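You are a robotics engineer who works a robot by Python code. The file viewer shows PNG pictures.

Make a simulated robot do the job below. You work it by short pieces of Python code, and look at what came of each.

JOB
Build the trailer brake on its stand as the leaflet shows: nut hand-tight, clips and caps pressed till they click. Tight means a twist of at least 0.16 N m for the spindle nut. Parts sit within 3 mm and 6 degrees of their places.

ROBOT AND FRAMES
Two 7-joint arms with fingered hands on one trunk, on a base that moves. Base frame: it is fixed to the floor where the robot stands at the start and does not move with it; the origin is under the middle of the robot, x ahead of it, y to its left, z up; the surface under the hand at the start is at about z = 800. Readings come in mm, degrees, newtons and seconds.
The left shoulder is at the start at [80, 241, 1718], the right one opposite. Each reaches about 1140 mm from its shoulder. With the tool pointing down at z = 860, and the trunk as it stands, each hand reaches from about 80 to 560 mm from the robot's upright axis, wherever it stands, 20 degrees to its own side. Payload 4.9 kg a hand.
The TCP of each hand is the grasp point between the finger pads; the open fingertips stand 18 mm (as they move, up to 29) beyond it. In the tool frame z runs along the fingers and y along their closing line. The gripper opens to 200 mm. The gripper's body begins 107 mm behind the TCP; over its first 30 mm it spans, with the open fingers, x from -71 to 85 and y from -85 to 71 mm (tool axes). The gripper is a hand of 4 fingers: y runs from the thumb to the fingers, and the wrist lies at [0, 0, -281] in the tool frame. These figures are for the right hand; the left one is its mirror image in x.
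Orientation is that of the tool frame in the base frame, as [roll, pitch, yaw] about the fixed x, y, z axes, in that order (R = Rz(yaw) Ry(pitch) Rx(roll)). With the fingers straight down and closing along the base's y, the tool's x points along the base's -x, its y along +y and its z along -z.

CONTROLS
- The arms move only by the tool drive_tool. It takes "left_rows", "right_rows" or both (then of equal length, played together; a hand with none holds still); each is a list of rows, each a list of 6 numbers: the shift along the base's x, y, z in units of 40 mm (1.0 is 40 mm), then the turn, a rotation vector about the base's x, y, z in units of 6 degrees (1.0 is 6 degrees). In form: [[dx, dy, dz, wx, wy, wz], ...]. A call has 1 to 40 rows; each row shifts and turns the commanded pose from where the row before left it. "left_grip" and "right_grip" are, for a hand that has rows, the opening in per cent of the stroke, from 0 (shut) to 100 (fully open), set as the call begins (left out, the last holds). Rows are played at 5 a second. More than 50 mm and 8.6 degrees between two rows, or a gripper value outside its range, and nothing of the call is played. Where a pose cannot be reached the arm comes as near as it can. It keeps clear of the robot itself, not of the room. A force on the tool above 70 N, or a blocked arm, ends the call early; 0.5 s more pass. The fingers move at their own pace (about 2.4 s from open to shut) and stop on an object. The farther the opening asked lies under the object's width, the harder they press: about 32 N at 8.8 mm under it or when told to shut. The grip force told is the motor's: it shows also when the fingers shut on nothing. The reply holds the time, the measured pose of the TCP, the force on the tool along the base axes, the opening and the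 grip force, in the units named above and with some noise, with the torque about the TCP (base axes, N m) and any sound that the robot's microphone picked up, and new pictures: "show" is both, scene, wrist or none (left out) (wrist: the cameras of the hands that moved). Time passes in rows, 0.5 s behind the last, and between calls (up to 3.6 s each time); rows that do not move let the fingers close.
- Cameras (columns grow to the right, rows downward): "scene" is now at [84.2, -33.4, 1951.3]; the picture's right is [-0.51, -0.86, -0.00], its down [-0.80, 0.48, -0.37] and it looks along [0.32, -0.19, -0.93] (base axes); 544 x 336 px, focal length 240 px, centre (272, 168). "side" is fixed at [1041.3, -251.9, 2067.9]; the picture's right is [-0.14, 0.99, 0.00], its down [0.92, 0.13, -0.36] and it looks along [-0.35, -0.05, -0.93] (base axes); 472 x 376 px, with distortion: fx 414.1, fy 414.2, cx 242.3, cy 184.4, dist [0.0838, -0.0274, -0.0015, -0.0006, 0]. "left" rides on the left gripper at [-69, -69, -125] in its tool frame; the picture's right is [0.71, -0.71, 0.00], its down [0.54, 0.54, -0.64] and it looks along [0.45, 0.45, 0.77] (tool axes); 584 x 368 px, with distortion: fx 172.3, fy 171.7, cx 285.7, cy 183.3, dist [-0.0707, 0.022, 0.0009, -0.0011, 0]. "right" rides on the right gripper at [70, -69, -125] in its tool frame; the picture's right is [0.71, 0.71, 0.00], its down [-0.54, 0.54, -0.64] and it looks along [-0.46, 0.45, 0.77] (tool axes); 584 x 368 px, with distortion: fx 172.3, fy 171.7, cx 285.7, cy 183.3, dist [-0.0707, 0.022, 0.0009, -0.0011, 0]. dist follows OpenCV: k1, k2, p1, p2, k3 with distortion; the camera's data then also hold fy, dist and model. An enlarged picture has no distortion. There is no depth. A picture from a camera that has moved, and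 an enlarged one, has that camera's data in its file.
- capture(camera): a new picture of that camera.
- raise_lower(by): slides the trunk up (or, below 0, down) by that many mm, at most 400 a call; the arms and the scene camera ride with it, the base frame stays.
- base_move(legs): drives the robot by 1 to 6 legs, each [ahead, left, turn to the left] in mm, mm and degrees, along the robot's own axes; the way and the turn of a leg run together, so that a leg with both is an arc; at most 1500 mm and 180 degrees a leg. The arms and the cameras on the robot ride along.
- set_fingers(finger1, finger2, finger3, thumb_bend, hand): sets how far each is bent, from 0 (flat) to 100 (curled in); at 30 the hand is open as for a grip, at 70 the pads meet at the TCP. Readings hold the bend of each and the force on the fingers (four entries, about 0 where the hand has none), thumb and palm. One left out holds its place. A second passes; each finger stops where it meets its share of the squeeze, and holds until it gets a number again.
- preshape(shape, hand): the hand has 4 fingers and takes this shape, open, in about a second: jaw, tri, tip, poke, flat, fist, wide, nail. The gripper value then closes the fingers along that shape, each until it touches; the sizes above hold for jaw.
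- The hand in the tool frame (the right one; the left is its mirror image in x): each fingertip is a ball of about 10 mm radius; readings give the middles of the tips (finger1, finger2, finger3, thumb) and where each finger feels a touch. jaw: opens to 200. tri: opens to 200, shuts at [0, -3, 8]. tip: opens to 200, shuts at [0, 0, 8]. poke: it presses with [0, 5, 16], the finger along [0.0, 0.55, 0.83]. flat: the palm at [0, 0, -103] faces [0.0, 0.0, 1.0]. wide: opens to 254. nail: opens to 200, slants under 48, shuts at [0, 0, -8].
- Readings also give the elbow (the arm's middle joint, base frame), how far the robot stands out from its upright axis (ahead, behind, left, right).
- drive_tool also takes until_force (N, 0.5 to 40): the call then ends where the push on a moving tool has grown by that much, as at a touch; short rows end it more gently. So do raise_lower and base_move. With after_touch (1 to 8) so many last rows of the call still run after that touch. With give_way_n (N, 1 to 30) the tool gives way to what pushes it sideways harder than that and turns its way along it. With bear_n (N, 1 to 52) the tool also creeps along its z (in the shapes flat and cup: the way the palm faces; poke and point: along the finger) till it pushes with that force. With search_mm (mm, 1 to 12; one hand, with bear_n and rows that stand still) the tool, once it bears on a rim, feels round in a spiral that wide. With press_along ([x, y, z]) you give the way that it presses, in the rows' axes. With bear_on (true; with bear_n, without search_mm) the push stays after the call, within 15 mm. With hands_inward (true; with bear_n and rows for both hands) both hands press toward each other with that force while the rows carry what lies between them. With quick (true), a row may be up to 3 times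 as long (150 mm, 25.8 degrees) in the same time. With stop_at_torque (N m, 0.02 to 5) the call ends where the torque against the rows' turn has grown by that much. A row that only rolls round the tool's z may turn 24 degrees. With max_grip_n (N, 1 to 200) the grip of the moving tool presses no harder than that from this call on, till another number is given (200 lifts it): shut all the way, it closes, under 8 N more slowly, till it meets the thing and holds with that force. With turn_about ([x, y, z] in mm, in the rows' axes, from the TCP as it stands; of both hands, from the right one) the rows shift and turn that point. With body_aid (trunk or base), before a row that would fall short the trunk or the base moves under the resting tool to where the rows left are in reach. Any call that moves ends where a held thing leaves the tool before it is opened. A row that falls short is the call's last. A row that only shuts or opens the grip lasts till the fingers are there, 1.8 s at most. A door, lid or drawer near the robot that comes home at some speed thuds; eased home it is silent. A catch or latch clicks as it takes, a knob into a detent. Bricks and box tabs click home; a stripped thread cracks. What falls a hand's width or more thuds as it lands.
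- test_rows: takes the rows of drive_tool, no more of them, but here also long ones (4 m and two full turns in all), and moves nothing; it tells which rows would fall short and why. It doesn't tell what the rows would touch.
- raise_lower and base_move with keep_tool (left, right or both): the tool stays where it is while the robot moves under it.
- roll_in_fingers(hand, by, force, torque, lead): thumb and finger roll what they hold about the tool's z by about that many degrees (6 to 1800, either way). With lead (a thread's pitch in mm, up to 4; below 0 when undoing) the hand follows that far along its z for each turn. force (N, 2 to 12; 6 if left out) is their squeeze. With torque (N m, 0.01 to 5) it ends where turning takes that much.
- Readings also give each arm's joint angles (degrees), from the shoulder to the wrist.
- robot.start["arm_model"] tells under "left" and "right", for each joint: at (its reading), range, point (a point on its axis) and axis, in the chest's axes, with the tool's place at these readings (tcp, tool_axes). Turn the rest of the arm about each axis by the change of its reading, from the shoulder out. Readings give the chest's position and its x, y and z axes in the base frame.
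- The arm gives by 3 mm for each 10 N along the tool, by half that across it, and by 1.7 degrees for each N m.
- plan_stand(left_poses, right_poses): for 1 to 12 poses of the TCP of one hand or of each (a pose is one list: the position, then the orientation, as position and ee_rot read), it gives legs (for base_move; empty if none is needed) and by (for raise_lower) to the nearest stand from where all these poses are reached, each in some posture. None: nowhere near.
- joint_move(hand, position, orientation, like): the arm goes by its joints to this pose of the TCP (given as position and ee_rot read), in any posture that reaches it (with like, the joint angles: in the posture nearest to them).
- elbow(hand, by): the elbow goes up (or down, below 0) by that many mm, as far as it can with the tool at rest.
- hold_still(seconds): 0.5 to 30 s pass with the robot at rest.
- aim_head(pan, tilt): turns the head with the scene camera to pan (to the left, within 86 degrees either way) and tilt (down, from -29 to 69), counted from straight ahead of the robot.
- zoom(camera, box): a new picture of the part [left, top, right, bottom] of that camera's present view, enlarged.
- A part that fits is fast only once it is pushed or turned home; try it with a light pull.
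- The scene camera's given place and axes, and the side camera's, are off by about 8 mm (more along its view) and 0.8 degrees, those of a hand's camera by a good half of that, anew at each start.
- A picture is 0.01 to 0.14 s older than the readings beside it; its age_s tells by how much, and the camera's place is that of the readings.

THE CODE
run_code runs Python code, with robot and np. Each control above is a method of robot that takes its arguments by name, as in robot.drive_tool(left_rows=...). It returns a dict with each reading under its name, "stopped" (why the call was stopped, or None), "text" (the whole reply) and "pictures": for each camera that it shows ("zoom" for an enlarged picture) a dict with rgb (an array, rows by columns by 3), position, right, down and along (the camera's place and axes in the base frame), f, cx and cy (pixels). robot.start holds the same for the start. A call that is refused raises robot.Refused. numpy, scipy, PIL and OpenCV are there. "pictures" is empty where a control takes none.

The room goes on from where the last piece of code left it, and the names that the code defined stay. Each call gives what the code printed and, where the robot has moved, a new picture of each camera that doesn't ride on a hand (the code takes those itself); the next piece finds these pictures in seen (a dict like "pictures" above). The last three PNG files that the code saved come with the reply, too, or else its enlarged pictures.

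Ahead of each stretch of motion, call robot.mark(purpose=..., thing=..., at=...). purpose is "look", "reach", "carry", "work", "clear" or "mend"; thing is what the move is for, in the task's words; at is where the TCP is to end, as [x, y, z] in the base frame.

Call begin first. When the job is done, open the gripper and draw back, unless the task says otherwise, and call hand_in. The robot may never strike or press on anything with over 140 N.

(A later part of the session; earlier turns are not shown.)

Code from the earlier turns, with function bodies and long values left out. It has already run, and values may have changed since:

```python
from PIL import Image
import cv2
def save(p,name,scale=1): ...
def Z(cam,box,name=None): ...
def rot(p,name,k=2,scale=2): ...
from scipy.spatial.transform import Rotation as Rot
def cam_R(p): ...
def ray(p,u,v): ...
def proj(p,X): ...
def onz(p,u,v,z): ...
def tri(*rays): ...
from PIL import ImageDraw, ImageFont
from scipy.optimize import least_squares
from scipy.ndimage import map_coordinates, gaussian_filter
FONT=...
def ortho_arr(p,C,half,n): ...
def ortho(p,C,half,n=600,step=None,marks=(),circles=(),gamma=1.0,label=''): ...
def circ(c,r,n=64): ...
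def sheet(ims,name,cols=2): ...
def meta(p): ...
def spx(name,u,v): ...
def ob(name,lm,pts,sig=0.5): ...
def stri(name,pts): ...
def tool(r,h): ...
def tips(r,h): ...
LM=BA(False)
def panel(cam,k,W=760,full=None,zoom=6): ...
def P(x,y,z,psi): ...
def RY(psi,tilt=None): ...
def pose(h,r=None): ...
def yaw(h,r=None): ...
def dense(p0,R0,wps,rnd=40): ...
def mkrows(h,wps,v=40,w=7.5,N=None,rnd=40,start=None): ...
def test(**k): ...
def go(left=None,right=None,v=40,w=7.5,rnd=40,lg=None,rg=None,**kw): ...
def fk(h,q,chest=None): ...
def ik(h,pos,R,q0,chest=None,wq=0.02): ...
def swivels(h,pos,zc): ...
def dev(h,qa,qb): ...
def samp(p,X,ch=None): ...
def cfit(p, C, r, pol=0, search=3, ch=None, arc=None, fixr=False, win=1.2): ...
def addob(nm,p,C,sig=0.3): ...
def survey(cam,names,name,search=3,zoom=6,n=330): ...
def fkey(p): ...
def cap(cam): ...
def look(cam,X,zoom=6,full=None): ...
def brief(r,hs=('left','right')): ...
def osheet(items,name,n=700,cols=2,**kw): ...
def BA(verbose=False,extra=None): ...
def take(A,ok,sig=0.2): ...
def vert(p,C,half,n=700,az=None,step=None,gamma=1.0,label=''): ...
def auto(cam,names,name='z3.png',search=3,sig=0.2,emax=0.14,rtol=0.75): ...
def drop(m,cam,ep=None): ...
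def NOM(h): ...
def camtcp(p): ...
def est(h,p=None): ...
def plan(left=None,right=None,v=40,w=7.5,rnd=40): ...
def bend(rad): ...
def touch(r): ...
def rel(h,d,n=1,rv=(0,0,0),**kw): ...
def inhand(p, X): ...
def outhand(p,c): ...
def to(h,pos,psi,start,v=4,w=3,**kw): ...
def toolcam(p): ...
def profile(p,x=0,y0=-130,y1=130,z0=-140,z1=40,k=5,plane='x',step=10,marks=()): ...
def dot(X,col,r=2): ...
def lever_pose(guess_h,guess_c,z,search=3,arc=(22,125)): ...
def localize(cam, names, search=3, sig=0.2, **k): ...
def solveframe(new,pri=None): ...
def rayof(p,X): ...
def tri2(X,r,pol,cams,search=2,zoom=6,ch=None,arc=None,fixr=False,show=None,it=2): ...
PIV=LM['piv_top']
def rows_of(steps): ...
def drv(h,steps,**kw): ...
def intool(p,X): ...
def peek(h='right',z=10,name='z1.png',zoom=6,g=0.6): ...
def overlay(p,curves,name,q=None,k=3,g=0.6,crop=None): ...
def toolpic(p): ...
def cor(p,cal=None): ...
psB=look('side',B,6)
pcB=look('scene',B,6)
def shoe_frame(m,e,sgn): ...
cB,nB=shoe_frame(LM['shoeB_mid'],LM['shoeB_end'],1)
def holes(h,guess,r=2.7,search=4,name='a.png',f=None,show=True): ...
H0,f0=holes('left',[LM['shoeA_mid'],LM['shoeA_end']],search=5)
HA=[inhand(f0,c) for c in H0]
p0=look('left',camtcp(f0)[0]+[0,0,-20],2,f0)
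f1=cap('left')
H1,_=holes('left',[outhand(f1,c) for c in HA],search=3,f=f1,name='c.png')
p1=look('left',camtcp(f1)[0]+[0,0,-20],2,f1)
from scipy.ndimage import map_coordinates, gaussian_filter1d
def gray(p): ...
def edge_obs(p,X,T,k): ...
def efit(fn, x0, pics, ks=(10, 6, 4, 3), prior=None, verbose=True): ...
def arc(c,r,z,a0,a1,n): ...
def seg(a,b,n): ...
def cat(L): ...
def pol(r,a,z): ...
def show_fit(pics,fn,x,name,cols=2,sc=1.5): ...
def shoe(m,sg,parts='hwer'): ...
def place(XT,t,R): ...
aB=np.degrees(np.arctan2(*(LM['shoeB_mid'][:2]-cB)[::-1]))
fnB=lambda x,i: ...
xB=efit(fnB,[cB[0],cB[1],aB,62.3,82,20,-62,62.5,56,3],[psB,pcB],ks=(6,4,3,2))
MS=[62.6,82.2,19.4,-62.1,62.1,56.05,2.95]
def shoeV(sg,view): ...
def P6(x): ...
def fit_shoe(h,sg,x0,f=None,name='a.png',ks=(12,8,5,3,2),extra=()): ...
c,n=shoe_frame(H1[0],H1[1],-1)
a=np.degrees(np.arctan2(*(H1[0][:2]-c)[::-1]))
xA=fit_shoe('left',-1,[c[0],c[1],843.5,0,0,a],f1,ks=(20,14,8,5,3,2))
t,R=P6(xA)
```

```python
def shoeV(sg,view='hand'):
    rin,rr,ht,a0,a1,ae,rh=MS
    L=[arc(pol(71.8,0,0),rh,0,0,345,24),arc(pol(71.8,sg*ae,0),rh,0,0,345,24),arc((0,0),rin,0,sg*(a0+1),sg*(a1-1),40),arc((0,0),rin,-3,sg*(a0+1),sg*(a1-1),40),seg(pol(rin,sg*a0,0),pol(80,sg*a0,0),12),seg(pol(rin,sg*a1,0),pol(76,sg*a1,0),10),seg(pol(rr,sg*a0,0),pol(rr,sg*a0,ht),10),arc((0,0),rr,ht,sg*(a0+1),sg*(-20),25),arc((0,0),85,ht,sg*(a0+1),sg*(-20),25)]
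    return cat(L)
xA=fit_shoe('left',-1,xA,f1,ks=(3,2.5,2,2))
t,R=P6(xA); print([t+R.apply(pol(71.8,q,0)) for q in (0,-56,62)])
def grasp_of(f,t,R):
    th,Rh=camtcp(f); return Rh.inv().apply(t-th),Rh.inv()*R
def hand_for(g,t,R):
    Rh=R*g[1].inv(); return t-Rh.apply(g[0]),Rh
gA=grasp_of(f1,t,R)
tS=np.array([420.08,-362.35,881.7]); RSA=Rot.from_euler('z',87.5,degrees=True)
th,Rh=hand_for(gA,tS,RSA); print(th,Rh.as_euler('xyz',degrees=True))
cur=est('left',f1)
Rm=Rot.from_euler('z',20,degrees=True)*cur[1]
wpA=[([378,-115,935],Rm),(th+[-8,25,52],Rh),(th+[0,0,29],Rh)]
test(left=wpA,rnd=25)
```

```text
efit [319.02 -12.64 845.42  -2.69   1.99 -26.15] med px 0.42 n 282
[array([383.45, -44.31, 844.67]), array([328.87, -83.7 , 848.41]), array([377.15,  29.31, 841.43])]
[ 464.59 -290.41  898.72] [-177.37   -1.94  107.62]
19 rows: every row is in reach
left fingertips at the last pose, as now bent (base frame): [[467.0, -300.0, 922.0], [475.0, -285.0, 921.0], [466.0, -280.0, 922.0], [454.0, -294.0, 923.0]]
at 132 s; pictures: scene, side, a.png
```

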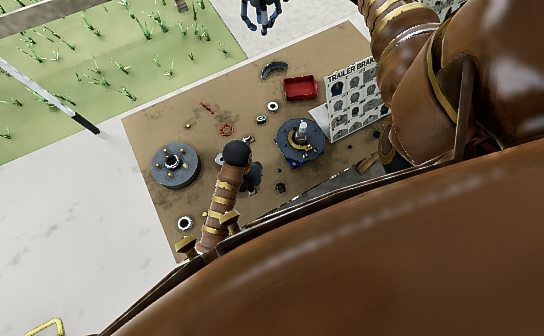

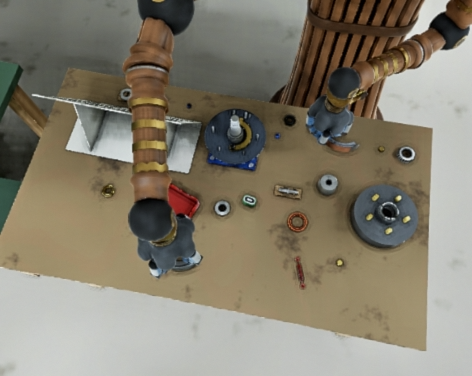

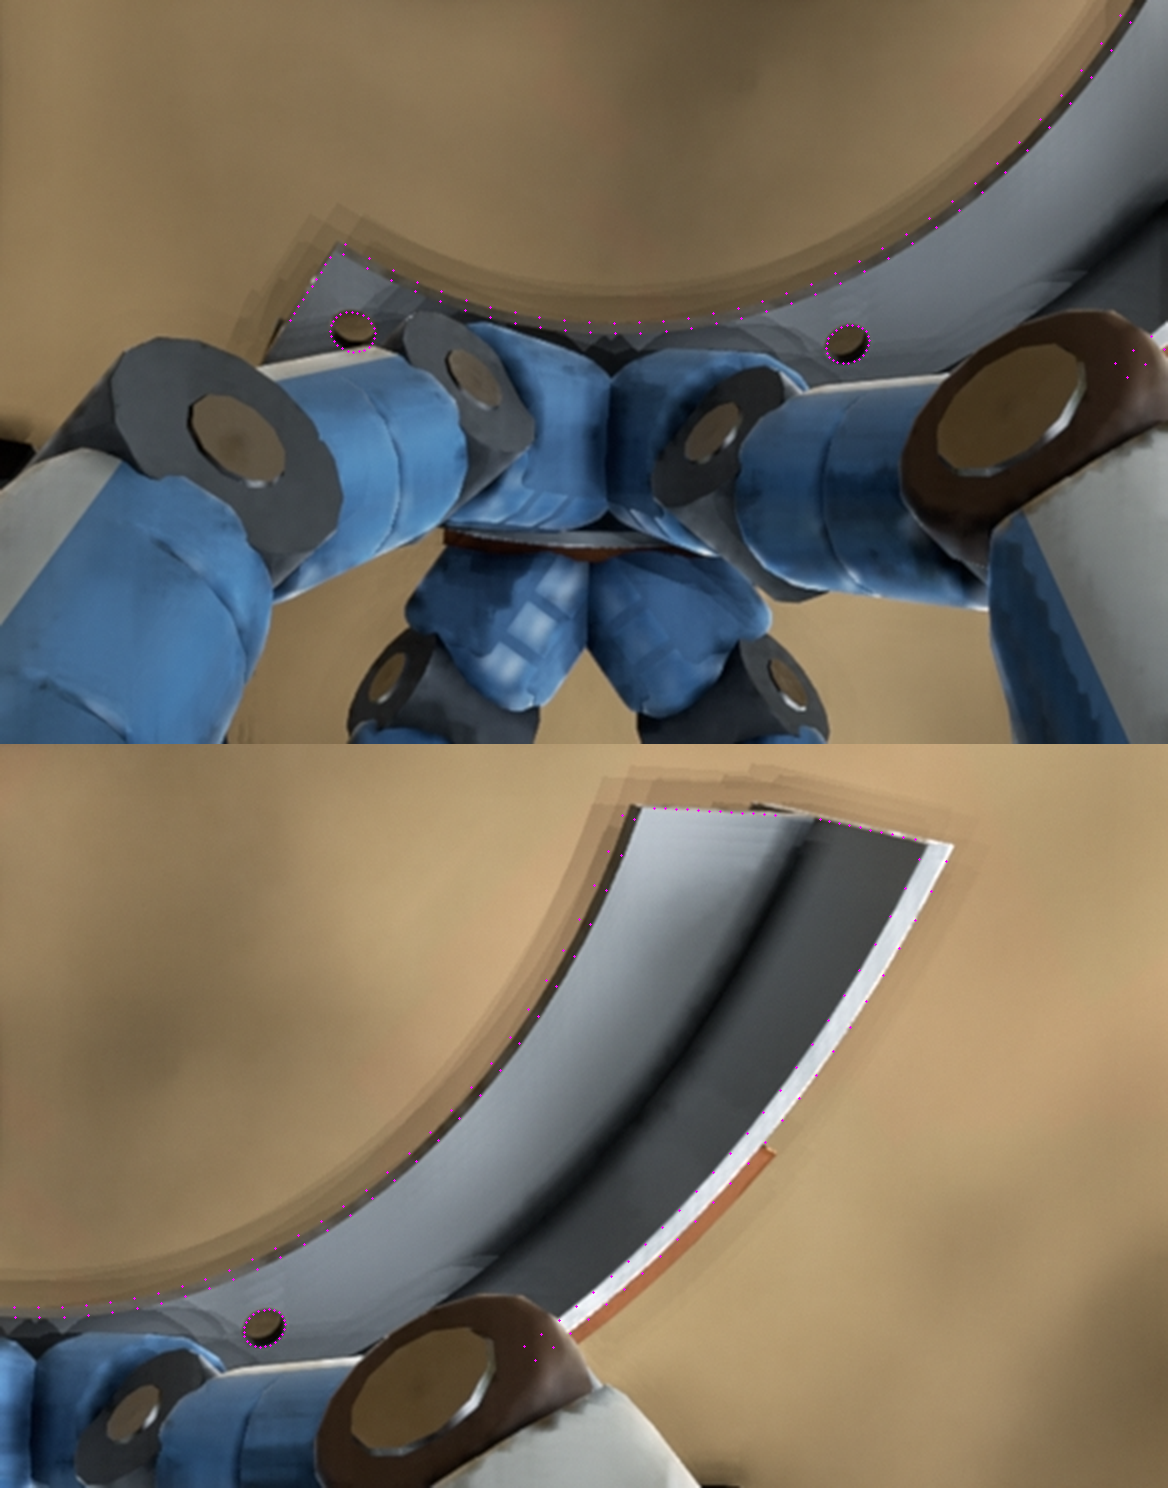

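```python
r=go(left=wpA,rnd=25)
f2=cap('left'); th2,Rh2=camtcp(f2)
def obj_from(f,g):
    th,Rh=camtcp(f); t=th+Rh.apply(g[0]); R=Rh*g[1]; return t,R
def X6(t,R):
    z=R.apply([0,0,1.]); ax=np.cross([0,0,1.],z); s=np.linalg.norm(ax); rv=ax/s*np.arcsin(s) if s>1e-9 else ax*0
    Rz=Rot.from_rotvec(rv).inv()*R; return np.r_[t,np.degrees(rv[:2]),Rz.as_euler('xyz',degrees=True)[2]]
x0=X6(*obj_from(f2,gA)); print(x0)
def shoeV(sg,view='hand'):
    rin,rr,ht,a0,a1,ae,rh=MS
    L=[arc(pol(71.8,0,0),rh,0,0,345,24),arc(pol(71.8,sg*ae,0),rh,0,0,345,24),arc((0,0),rin,0,sg*(a0+1),sg*(a1-1),40),seg(pol(rin,sg*a0,0),pol(80,sg*a0,0),12),seg(pol(rin,sg*a1,0),pol(76,sg*a1,0),10),seg(pol(rr,sg*a0,0),pol(rr,sg*a0,ht),10),arc((0,0),rr,ht,sg*(a0+1),sg*(-20),25),arc((0,0),85,ht,sg*(a0+1),sg*(-20),25)]
    return cat(L)
xA2=fit_shoe('left',-1,x0,f2,ks=(5,3,2.5,2))
save(f2,'b.png',2)
ps=look('side',[430,-320,900],6); save(ps,'c.png',2)
```

```text
> left joints allow a turn about the tool's z of: [280.0, -100.0]
t=136.6 left [467.2, -290.6, 929.7] [-177.4, -2.0, 107.5] F [-0.2, 0.3, -0.9] T [-0.05, -0.11, 0.02] w 13.7 g 32.0
    bend [71.0, 71.0, 71.0, 67.0] ff [44.7, 35.4, 35.1, 0.0, 32.2, 0.1] tips [[-9.4, -2.3, 5.2], [2.2, 10.1, 6.0], [10.1, 2.0, 5.9], [0.2, -13.2, 5.1]] j [-40.2, 30.8, -20.8, 74.3, 12.9, -105.6, 78.8] el [272.2, 63.9, 1156.3]
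[ 420.07 -361.91  910.95   -0.02   -0.03   87.27]
efit [ 422.73 -363.35  914.73   -2.65    2.82   89.14] med px 0.57 n 190
at 137 s; pictures: scene, side, a.png, b.png, c.png
```

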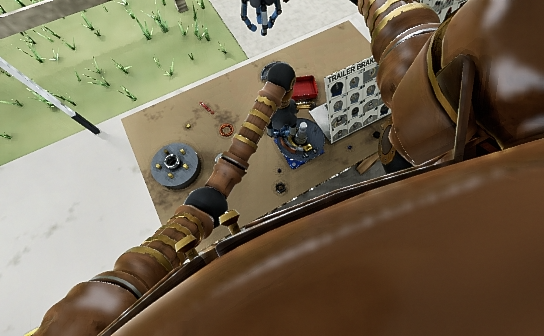

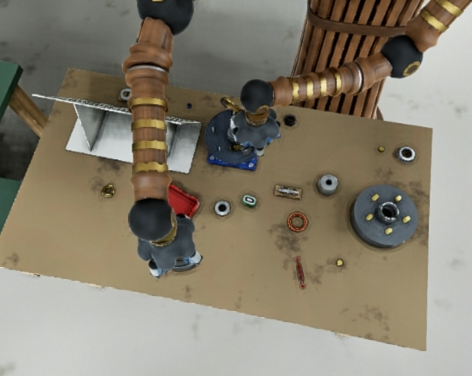

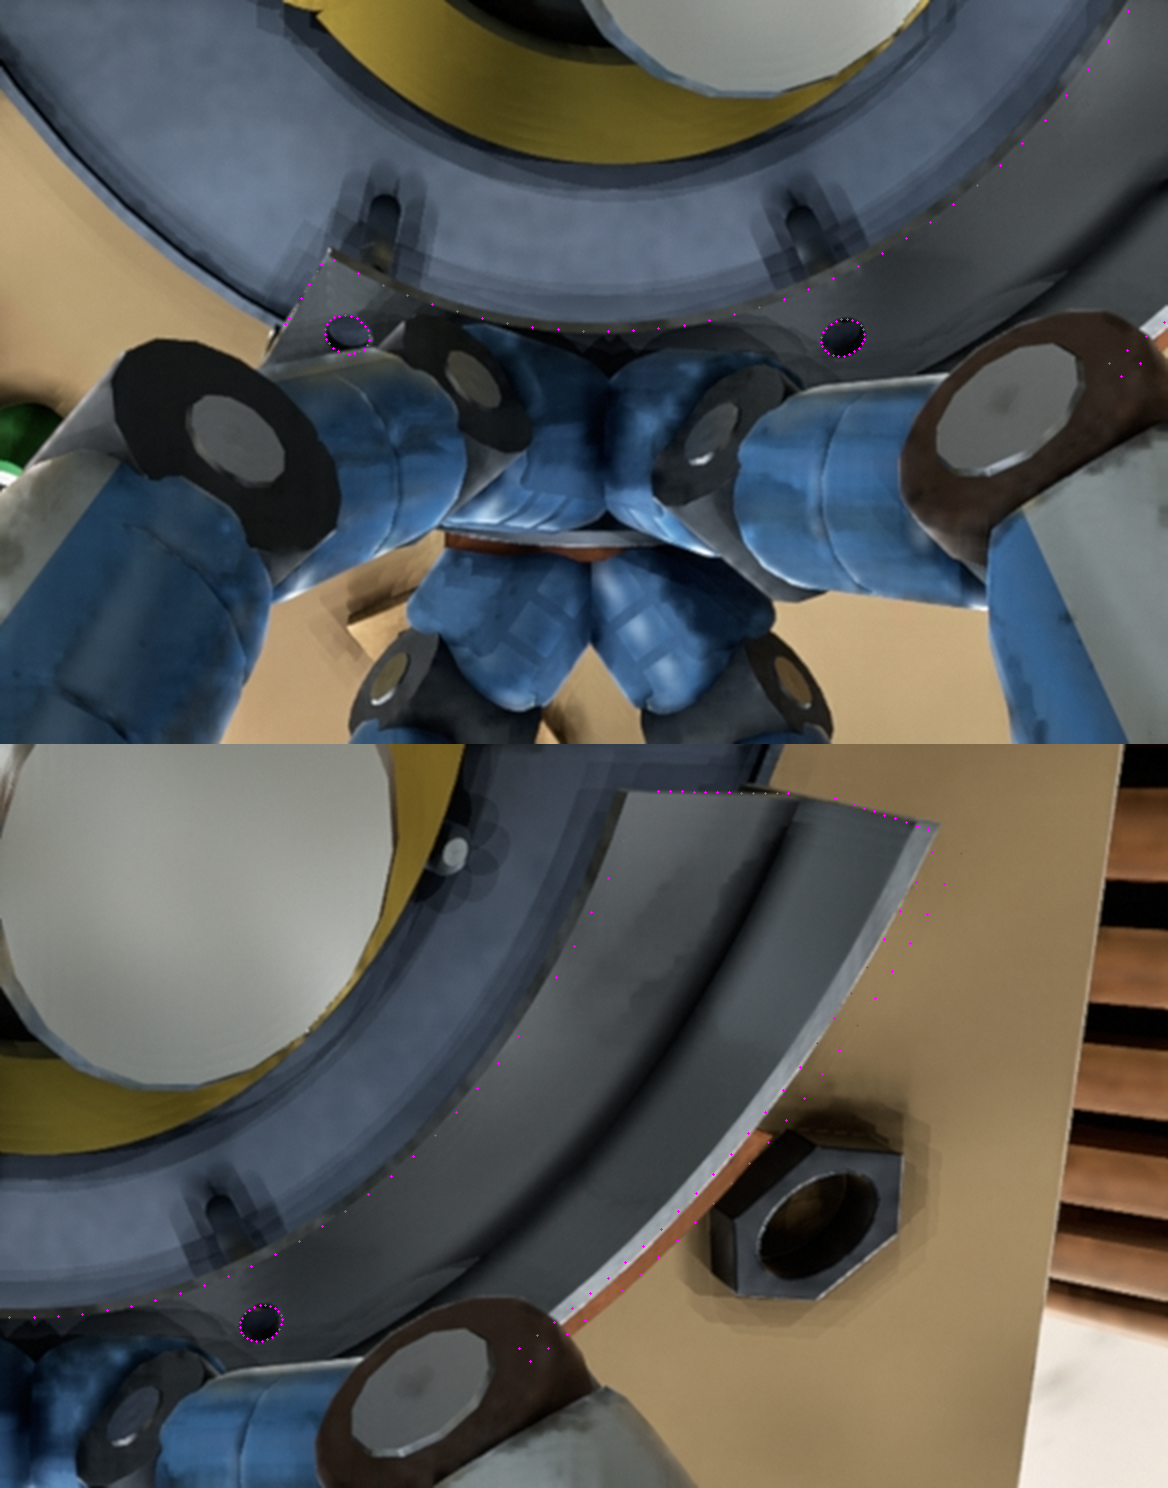

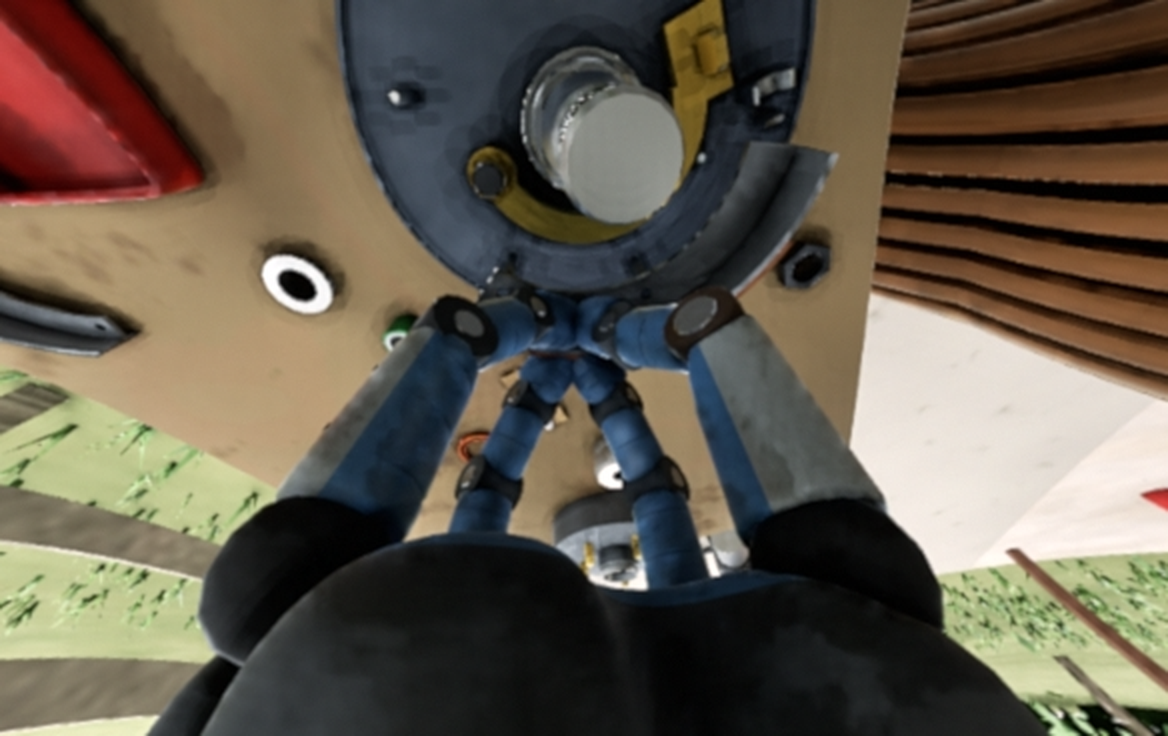

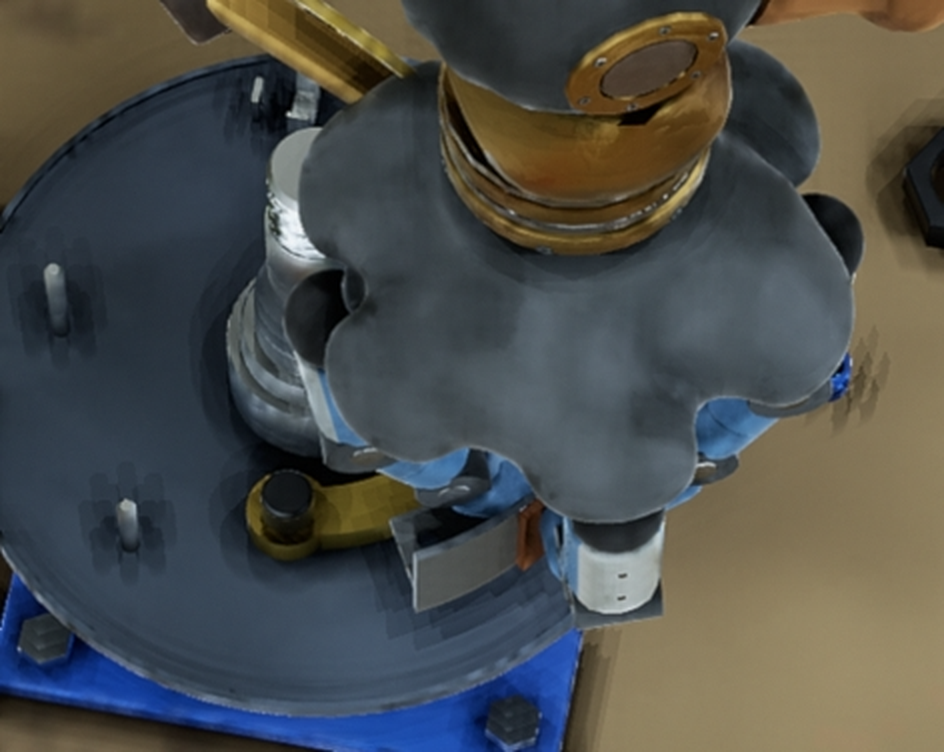

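```python
t,R=P6(x0); ps2=[look('left',t+R.apply(pol(70,-30,0)),3.5,f2),look('left',t+R.apply(pol(72,35,5)),3.5,f2)]
pts=[(0,pol(62.6,-62.1,0),(330,251)),(0,pol(71.8,-56.05,0),(348,334)),(0,pol(71.8,0,0),(843,338)),(1,pol(71.8,0,0),(261,1322-744)),(1,pol(62.6,62.1,0),(625,48)),(1,pol(85,62.1,19.4),(939,80)),(1,pol(82.2,62.1,19.4),(917,78))]
def pnp(ps,pts,x0,sc=2):
    def f(x):
        t,R=P6(x); return np.concatenate([proj(cor(ps[i]),t+R.apply(X))[0]-(np.array(u)/sc-0.5) for i,X,u in pts])
    s=least_squares(f,x0); print('pnp',s.x,np.round(s.fun,1)); return s.x
x1=pnp(ps2,pts,x0)
M=shoeV(-1); fn=lambda x,i: place(M,*P6(x))
xA2=efit(fn,x1,ps2,ks=(3,2.5,2,2)); show_fit(ps2,fn,xA2,'a.png',cols=1,sc=2)
t,R=P6(xA2); print([t+R.apply(pol(71.8,q,0)) for q in (0,-56,62)])
ims=[]
for n in ['FL_top','HL_top','FR_top']:
    B_=np.r_[LM[n][:2],869.7]; p=look('left',B_,6,f2); ims.append(ortho(p,B_,10,400,circles=[(B_,2.4)],marks=[B_+[0,0,k] for k in (5,10,15)],gamma=0.6,label=n))
p=look('left',[420,-362,981.6],3,f2); ims.append(ortho(p,LM['sp_top'],16,400,circles=[(LM['sp_top'],12)]))
C=np.r_[PIV[:2],888.5]; p=look('left',C,6,f2); ims.append(ortho(p,C,12,400,circles=[(C,6)],gamma=0.6))
C=LM['s1_top']; p=look('left',C,6,f2); ims.append(ortho(p,C,10,400,circles=[(C,2)],gamma=0.6))
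sheet(ims,'b.png',3)
```

```text
pnp [ 421.02 -362.94  910.62   -0.33   -1.14   87.96] [-0.4  0.1 -0.   0.   0.2 -0.7  0.2  0.1  0.   0.6  1.2 -0.3 -1.2  0.1]
efit [ 421.89 -362.98  911.12   -0.46   -0.34   88.61] med px 0.35 n 211
[array([ 423.63, -291.2 ,  910.56]), array([ 482.37, -324.28,  911.18]), array([ 359.33, -327.75,  910.47])]
at 137 s; pictures: a.png, b.png
```

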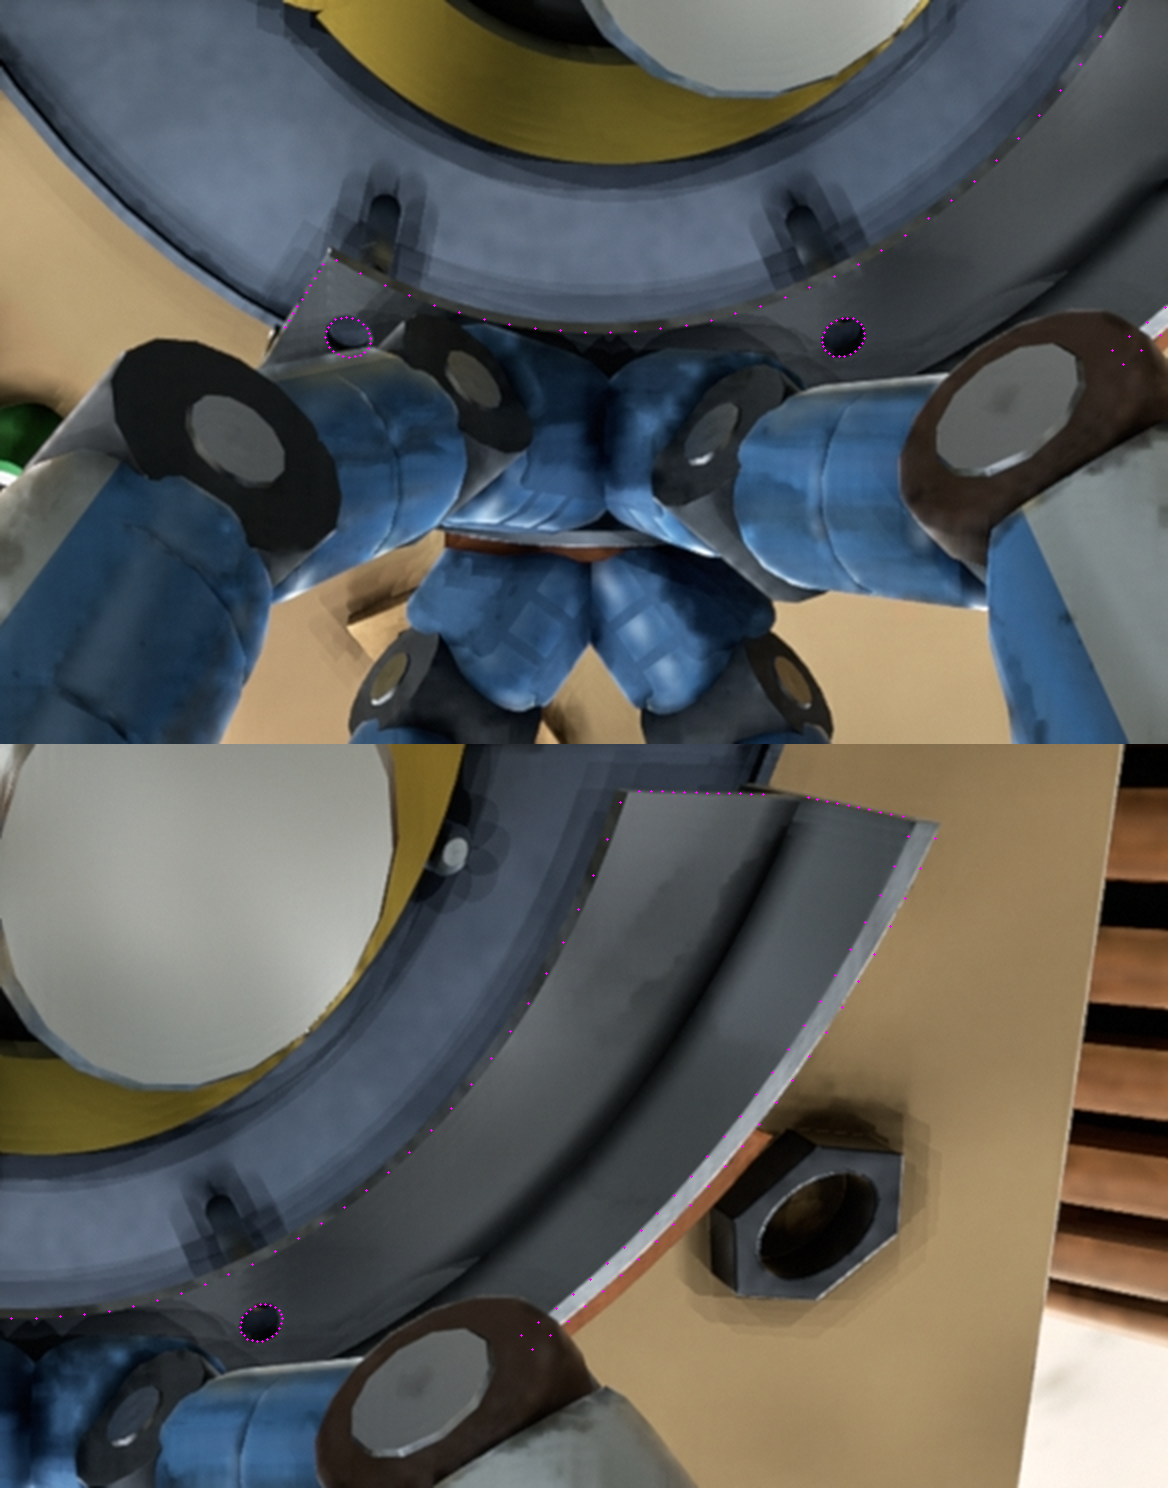

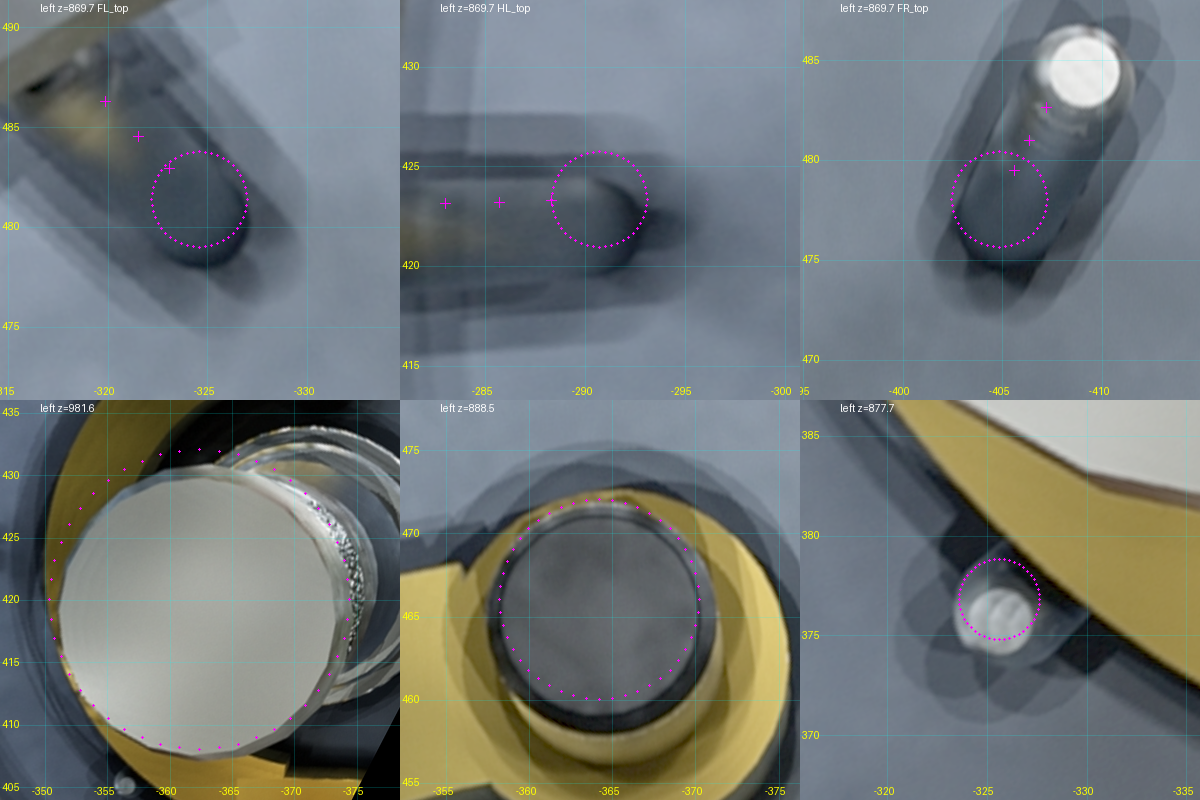

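```python
r=drv('left',[[-1.0,0.15,-1,0,0,-0.45],[-0.5,0.1,-2,0,0,-0.25],[0,0,-2.5]]+[[0,0,-2.5]]*10+[[0,0,-1]]*2,until_force=4)
f3=cap('left'); print(camtcp(f3)[0])
p=peek('left',z=20,name='a.png',zoom=3,g=0.7)
```

```text
STOPPED: stopped in row 13 (left hand): the force on the tool changed by as much as was asked; the commanded pose now lies on the row's line, as far along as the tool got
  > left joints allow a turn about the tool's z of: [270.0, -100.0]
  > stopped in row 13 (left hand): the force on the tool changed by as much as was asked; the commanded pose now lies on the row's line, as far along as the tool got
t=139.8 left [464.7, -290.1, 901.1] [-177.4, -2.0, 106.9] F [-1.9, -1.2, -0.5] T [0.0, -0.06, -0.03] w 14.0 g 32.1
    bend [71.0, 71.0, 71.0, 67.0] ff [46.3, 34.0, 34.7, 0.1, 34.7, 0.1] tips [[-9.4, -2.3, 5.2], [2.2, 10.1, 6.0], [10.1, 2.0, 5.9], [0.2, -13.2, 5.1]] j [-40.4, 30.2, -21.0, 71.5, 12.6, -102.1, 77.8] el [267.6, 63.7, 1150.9]
left_touch: [[-5.3, 0.2, 5.8], [-0.9, 4.8, 7.1], [6.3, -0.7, 6.7], [1.5, -8.6, 4.5]]
[ 463.99 -289.89  902.27]
at 140 s; pictures: scene, side, a.png
```

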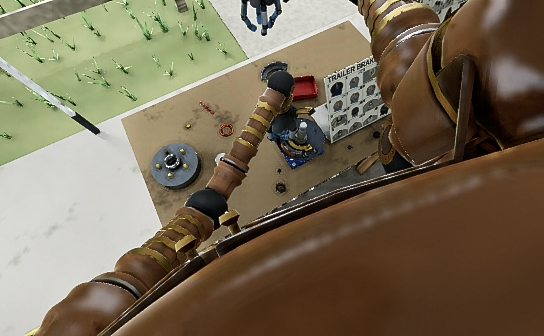

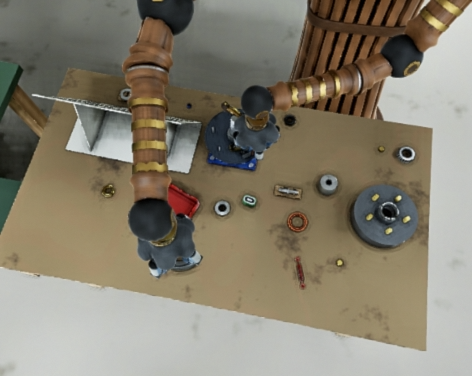

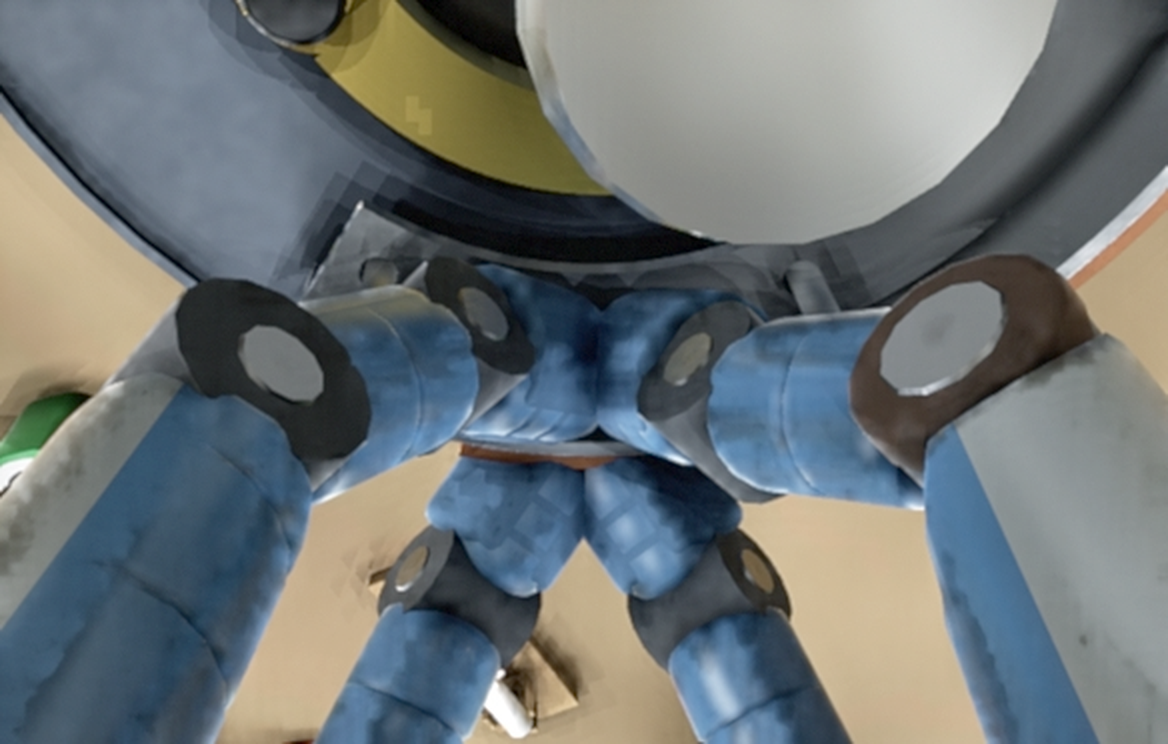

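```python
AD=np.array([563.5,-168.4,817.9])
pa=look('side',AD,6); pb=look('scene',AD,6); pc=look('right',AD,6); pd=look('left',AD,6)
UH=np.array([340,-359,880.])
pe=look('left',UH,3); pf=look('scene',UH,6)
def crop(p,X,w=150,h=100,k=4):
    u,v=proj(cor(p),X)[0]; return Image.fromarray(p['rgb']).crop((int(u-w),int(v-h),int(u+w),int(v+h))).resize((600,400),Image.LANCZOS)
sheet([crop(pa,AD,105,70),crop(pb,AD,105,70),crop(pc,AD,105,70),crop(pd,AD,150,100),crop(pe,UH,240,160),crop(pf,UH,105,70)],'a.png',2)
```

```text
at 140 s; pictures: a.png
```

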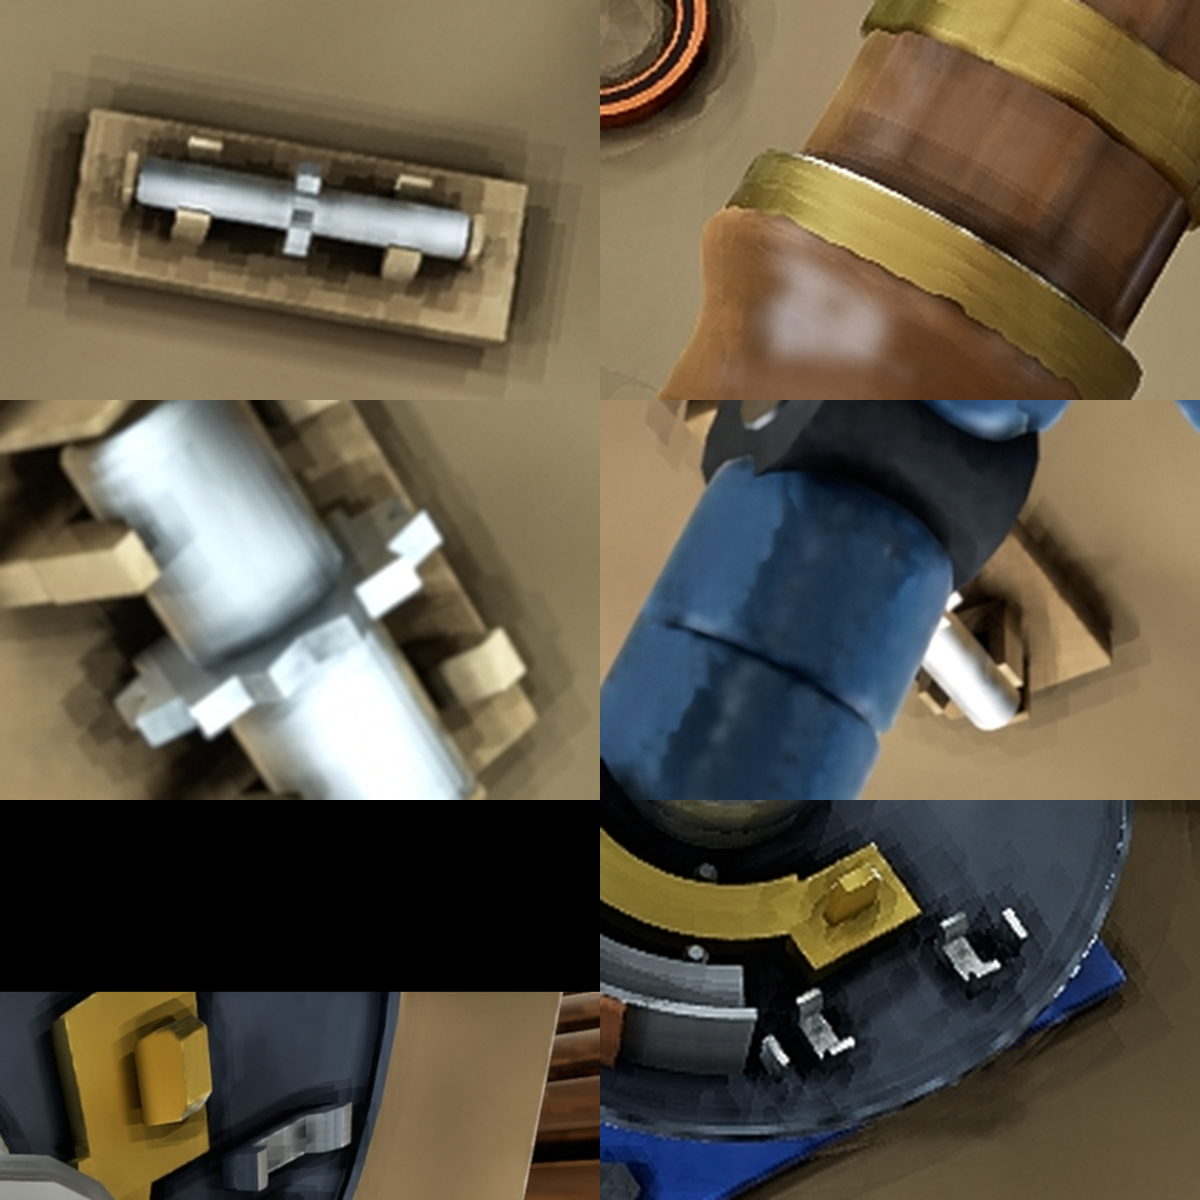

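```python
def gridpic(p,X,w,h,k,g=0.7,step=10):
    u,v=proj(cor(p),X)[0]; u0=int(u-w);v0=int(v-h)
    a=(255*(p['rgb']/255.)**g).astype(np.uint8)
    im=Image.fromarray(a).crop((u0,v0,u0+2*w,v0+2*h)).resize((int(2*w*k),int(2*h*k)),Image.BICUBIC); d=ImageDraw.Draw(im,'RGBA')
    for x in range((u0//step+1)*step,u0+2*w,step):
        c=(x-u0+0.5)*k; d.line([c,0,c,im.size[1]],fill=(0,255,255,40)); d.text((c+1,0),str(x),fill=(255,255,0),font=FONT)
    for y in range((v0//step+1)*step,v0+2*h,step):
        c=(y-v0+0.5)*k; d.line([0,c,im.size[0],c],fill=(0,255,255,40)); d.text((0,c),str(y),fill=(255,255,0),font=FONT)
    return im
pe=look('left',[345,-340,880],6); pg=look('side',UH,6); pc=look('right',AD,3)
gridpic(pf,UH+[5,0,0],75,50,8).save('a.png'); gridpic(pe,[345,-338,880],190,125,3,step=20).save('b.png'); gridpic(pc,AD,170,130,3.5,step=20,g=1).save('c.png')
```

```text
at 140 s; pictures: a.png, b.png, c.png
```

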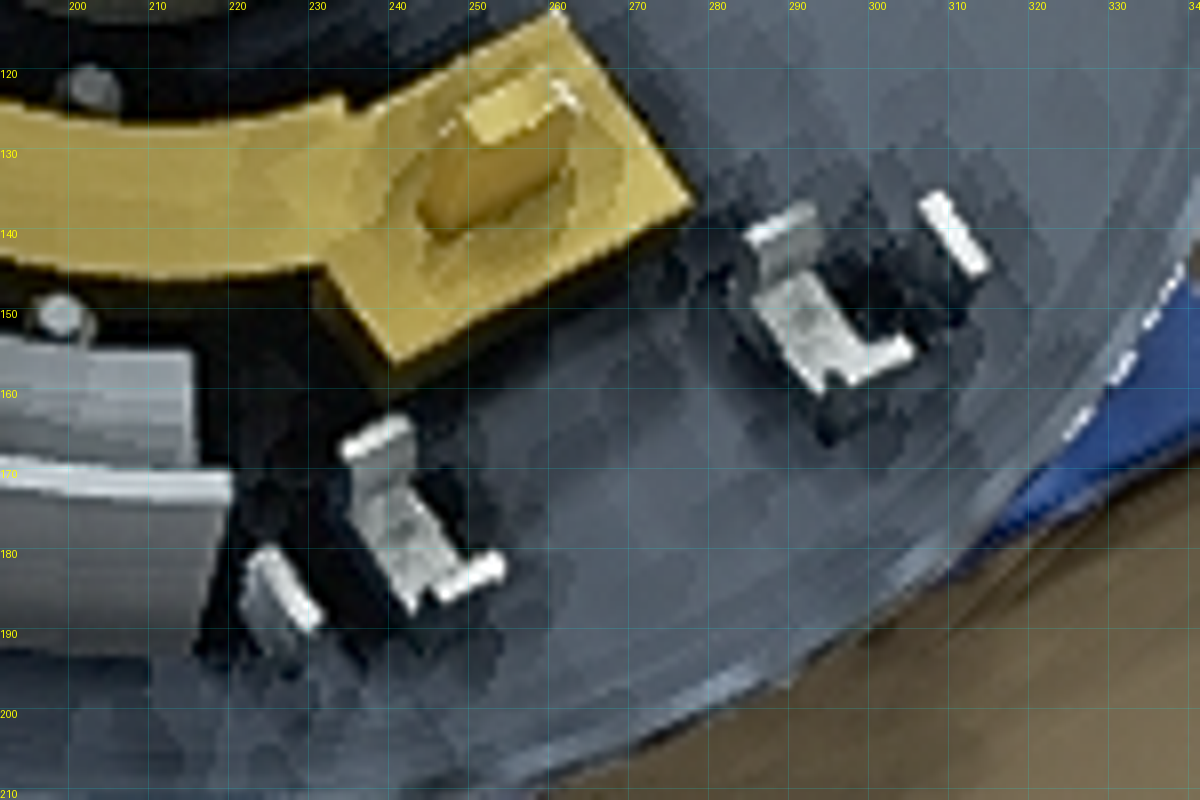

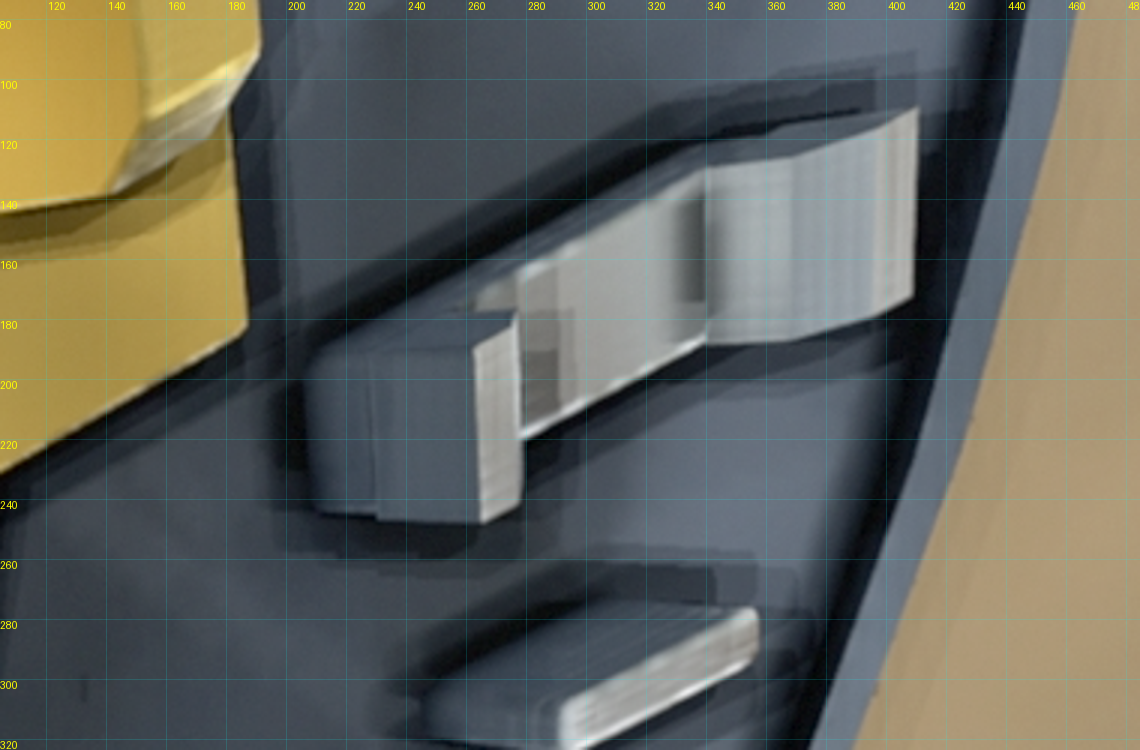

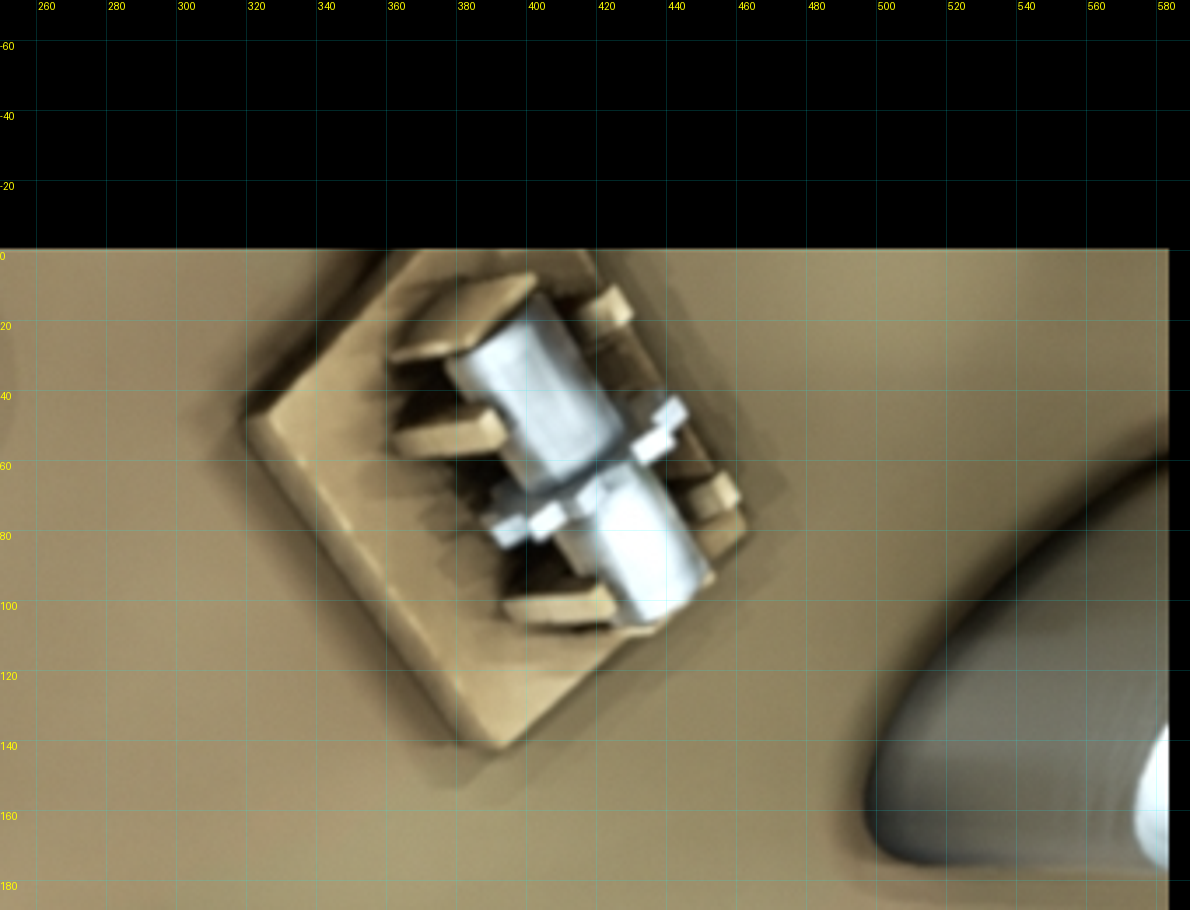

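```python
ps=look('side',UH,6)
def uvw(X):
    d=np.array(X)[:2]-np.array([420.08,-362.35]); a=np.radians(-2.3); return np.array([d[0]*np.cos(a)+d[1]*np.sin(a),-d[0]*np.sin(a)+d[1]*np.cos(a),X[2]])
def stand(u,v,z):
    a=np.radians(-2.3); return np.array([420.08+u*np.cos(a)-v*np.sin(a),-362.35+u*np.sin(a)+v*np.cos(a),z])
def onz(p,u,v,z):
    o,d=ray(cor(p),u,v) if False else ray(p,u,v); return o+d*(z-o[2])/d[2]
# frame of the left picture from the known studs/pins is good to ~1 mm
for n,a,b in (('inner prong',(238.4,166.2),(270.7,213)),('outer prong',(250.5,184.2),(403.7,143.7)),('stop',(227.8,185),(324.7,301.3))):
    X,e=tri(ray(pf,*a),ray(pe,*b)); print(n,X,uvw(X),e)
for z in (884,886):
  for n,a in (('L in',(238.4,166.2)),('L out',(250.5,184.2)),('R in',(288.9,139)),('R out',(301.5,156.8)),('Lstop',(227.8,185)),('Rstop',(310.9,140.9))): print(z,n,uvw(onz(pf,*a,z)))
for n,a in (('pad1',(241.5,157)),('pad2',(278,136.8)),('pad3',(261,112.5)),('pad4',(232,144.7))): print(n,uvw(onz(pf,*a,877.7)))
# vertical section through the holder from the left camera
def section(p,O,ax,half,n=800,g=0.7):
    s=np.linspace(-half,half,n); U,V=np.meshgrid(s,s[::-1]); X=np.array(O)+U.reshape(-1,1)*np.array(ax)+V.reshape(-1,1)*np.array([0,0,1.])
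    uv=proj(cor(p),X).astype(np.float32); a=cv2.remap(p['rgb'],uv[:,0].reshape(n,n),uv[:,1].reshape(n,n),cv2.INTER_CUBIC)
    im=Image.fromarray((255*(a/255.)**g).astype(np.uint8)); d=ImageDraw.Draw(im,'RGBA'); k=(n-1)/(2*half)
    for z in range(int(O[2]-half)//5*5,int(O[2]+half)+5,5):
        y=(O[2]+half-z)*k; d.line([0,y,n,y],fill=(0,255,255,60)); d.text((0,y),str(z),fill=(255,255,0),font=FONT)
    for x in range(-int(half)//5*5,int(half)+5,5):
        c=(x+half)*k; d.line([c,0,c,n],fill=(0,255,255,60)); d.text((c,0),str(x),fill=(255,255,0),font=FONT)
    return im
ua=np.array([np.cos(np.radians(-2.3)),np.sin(np.radians(-2.3)),0])
sheet([section(pe,stand(-80,v,880),ua,18,600) for v in (17.5,23.5)],'a.png',2)
```

```text
inner prong [ 360.99 -347.47  907.39] [-59.64  12.5  907.39] [1.197876614995697, 1.1978766149957192]
outer prong [ 347.18 -346.96  905.8 ] [-73.46  12.45 905.8 ] [1.9512618657026242, 1.9512618657027356]
stop [ 354.44 -335.5   903.94] [-66.66  24.2  903.94] [1.1270743695112106, 1.1270743695112335]
884 L in [-52.32   3.06 884.  ]
884 L out [-67.38   2.88 884.  ]
884 R in [-51.27 -37.23 884.  ]
884 R out [-66.48 -37.58 884.  ]
884 Lstop [-60.72  16.4  884.  ]
884 Rstop [-59.5  -49.44 884.  ]
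886 L in [-53.     3.78 886.  ]
886 L out [-68.03   3.6  886.  ]
886 R in [-51.95 -36.41 886.  ]
886 R out [-67.13 -36.77 886.  ]
886 Lstop [-61.38  17.09 886.  ]
886 Rstop [-60.17 -48.6  886.  ]
pad1 [-45.34  -4.6  877.7 ]
pad2 [-44.2  -34.19 877.7 ]
pad3 [-23.05 -33.78 877.7 ]
pad4 [-34.45  -3.76 877.7 ]
at 140 s; pictures: a.png
```

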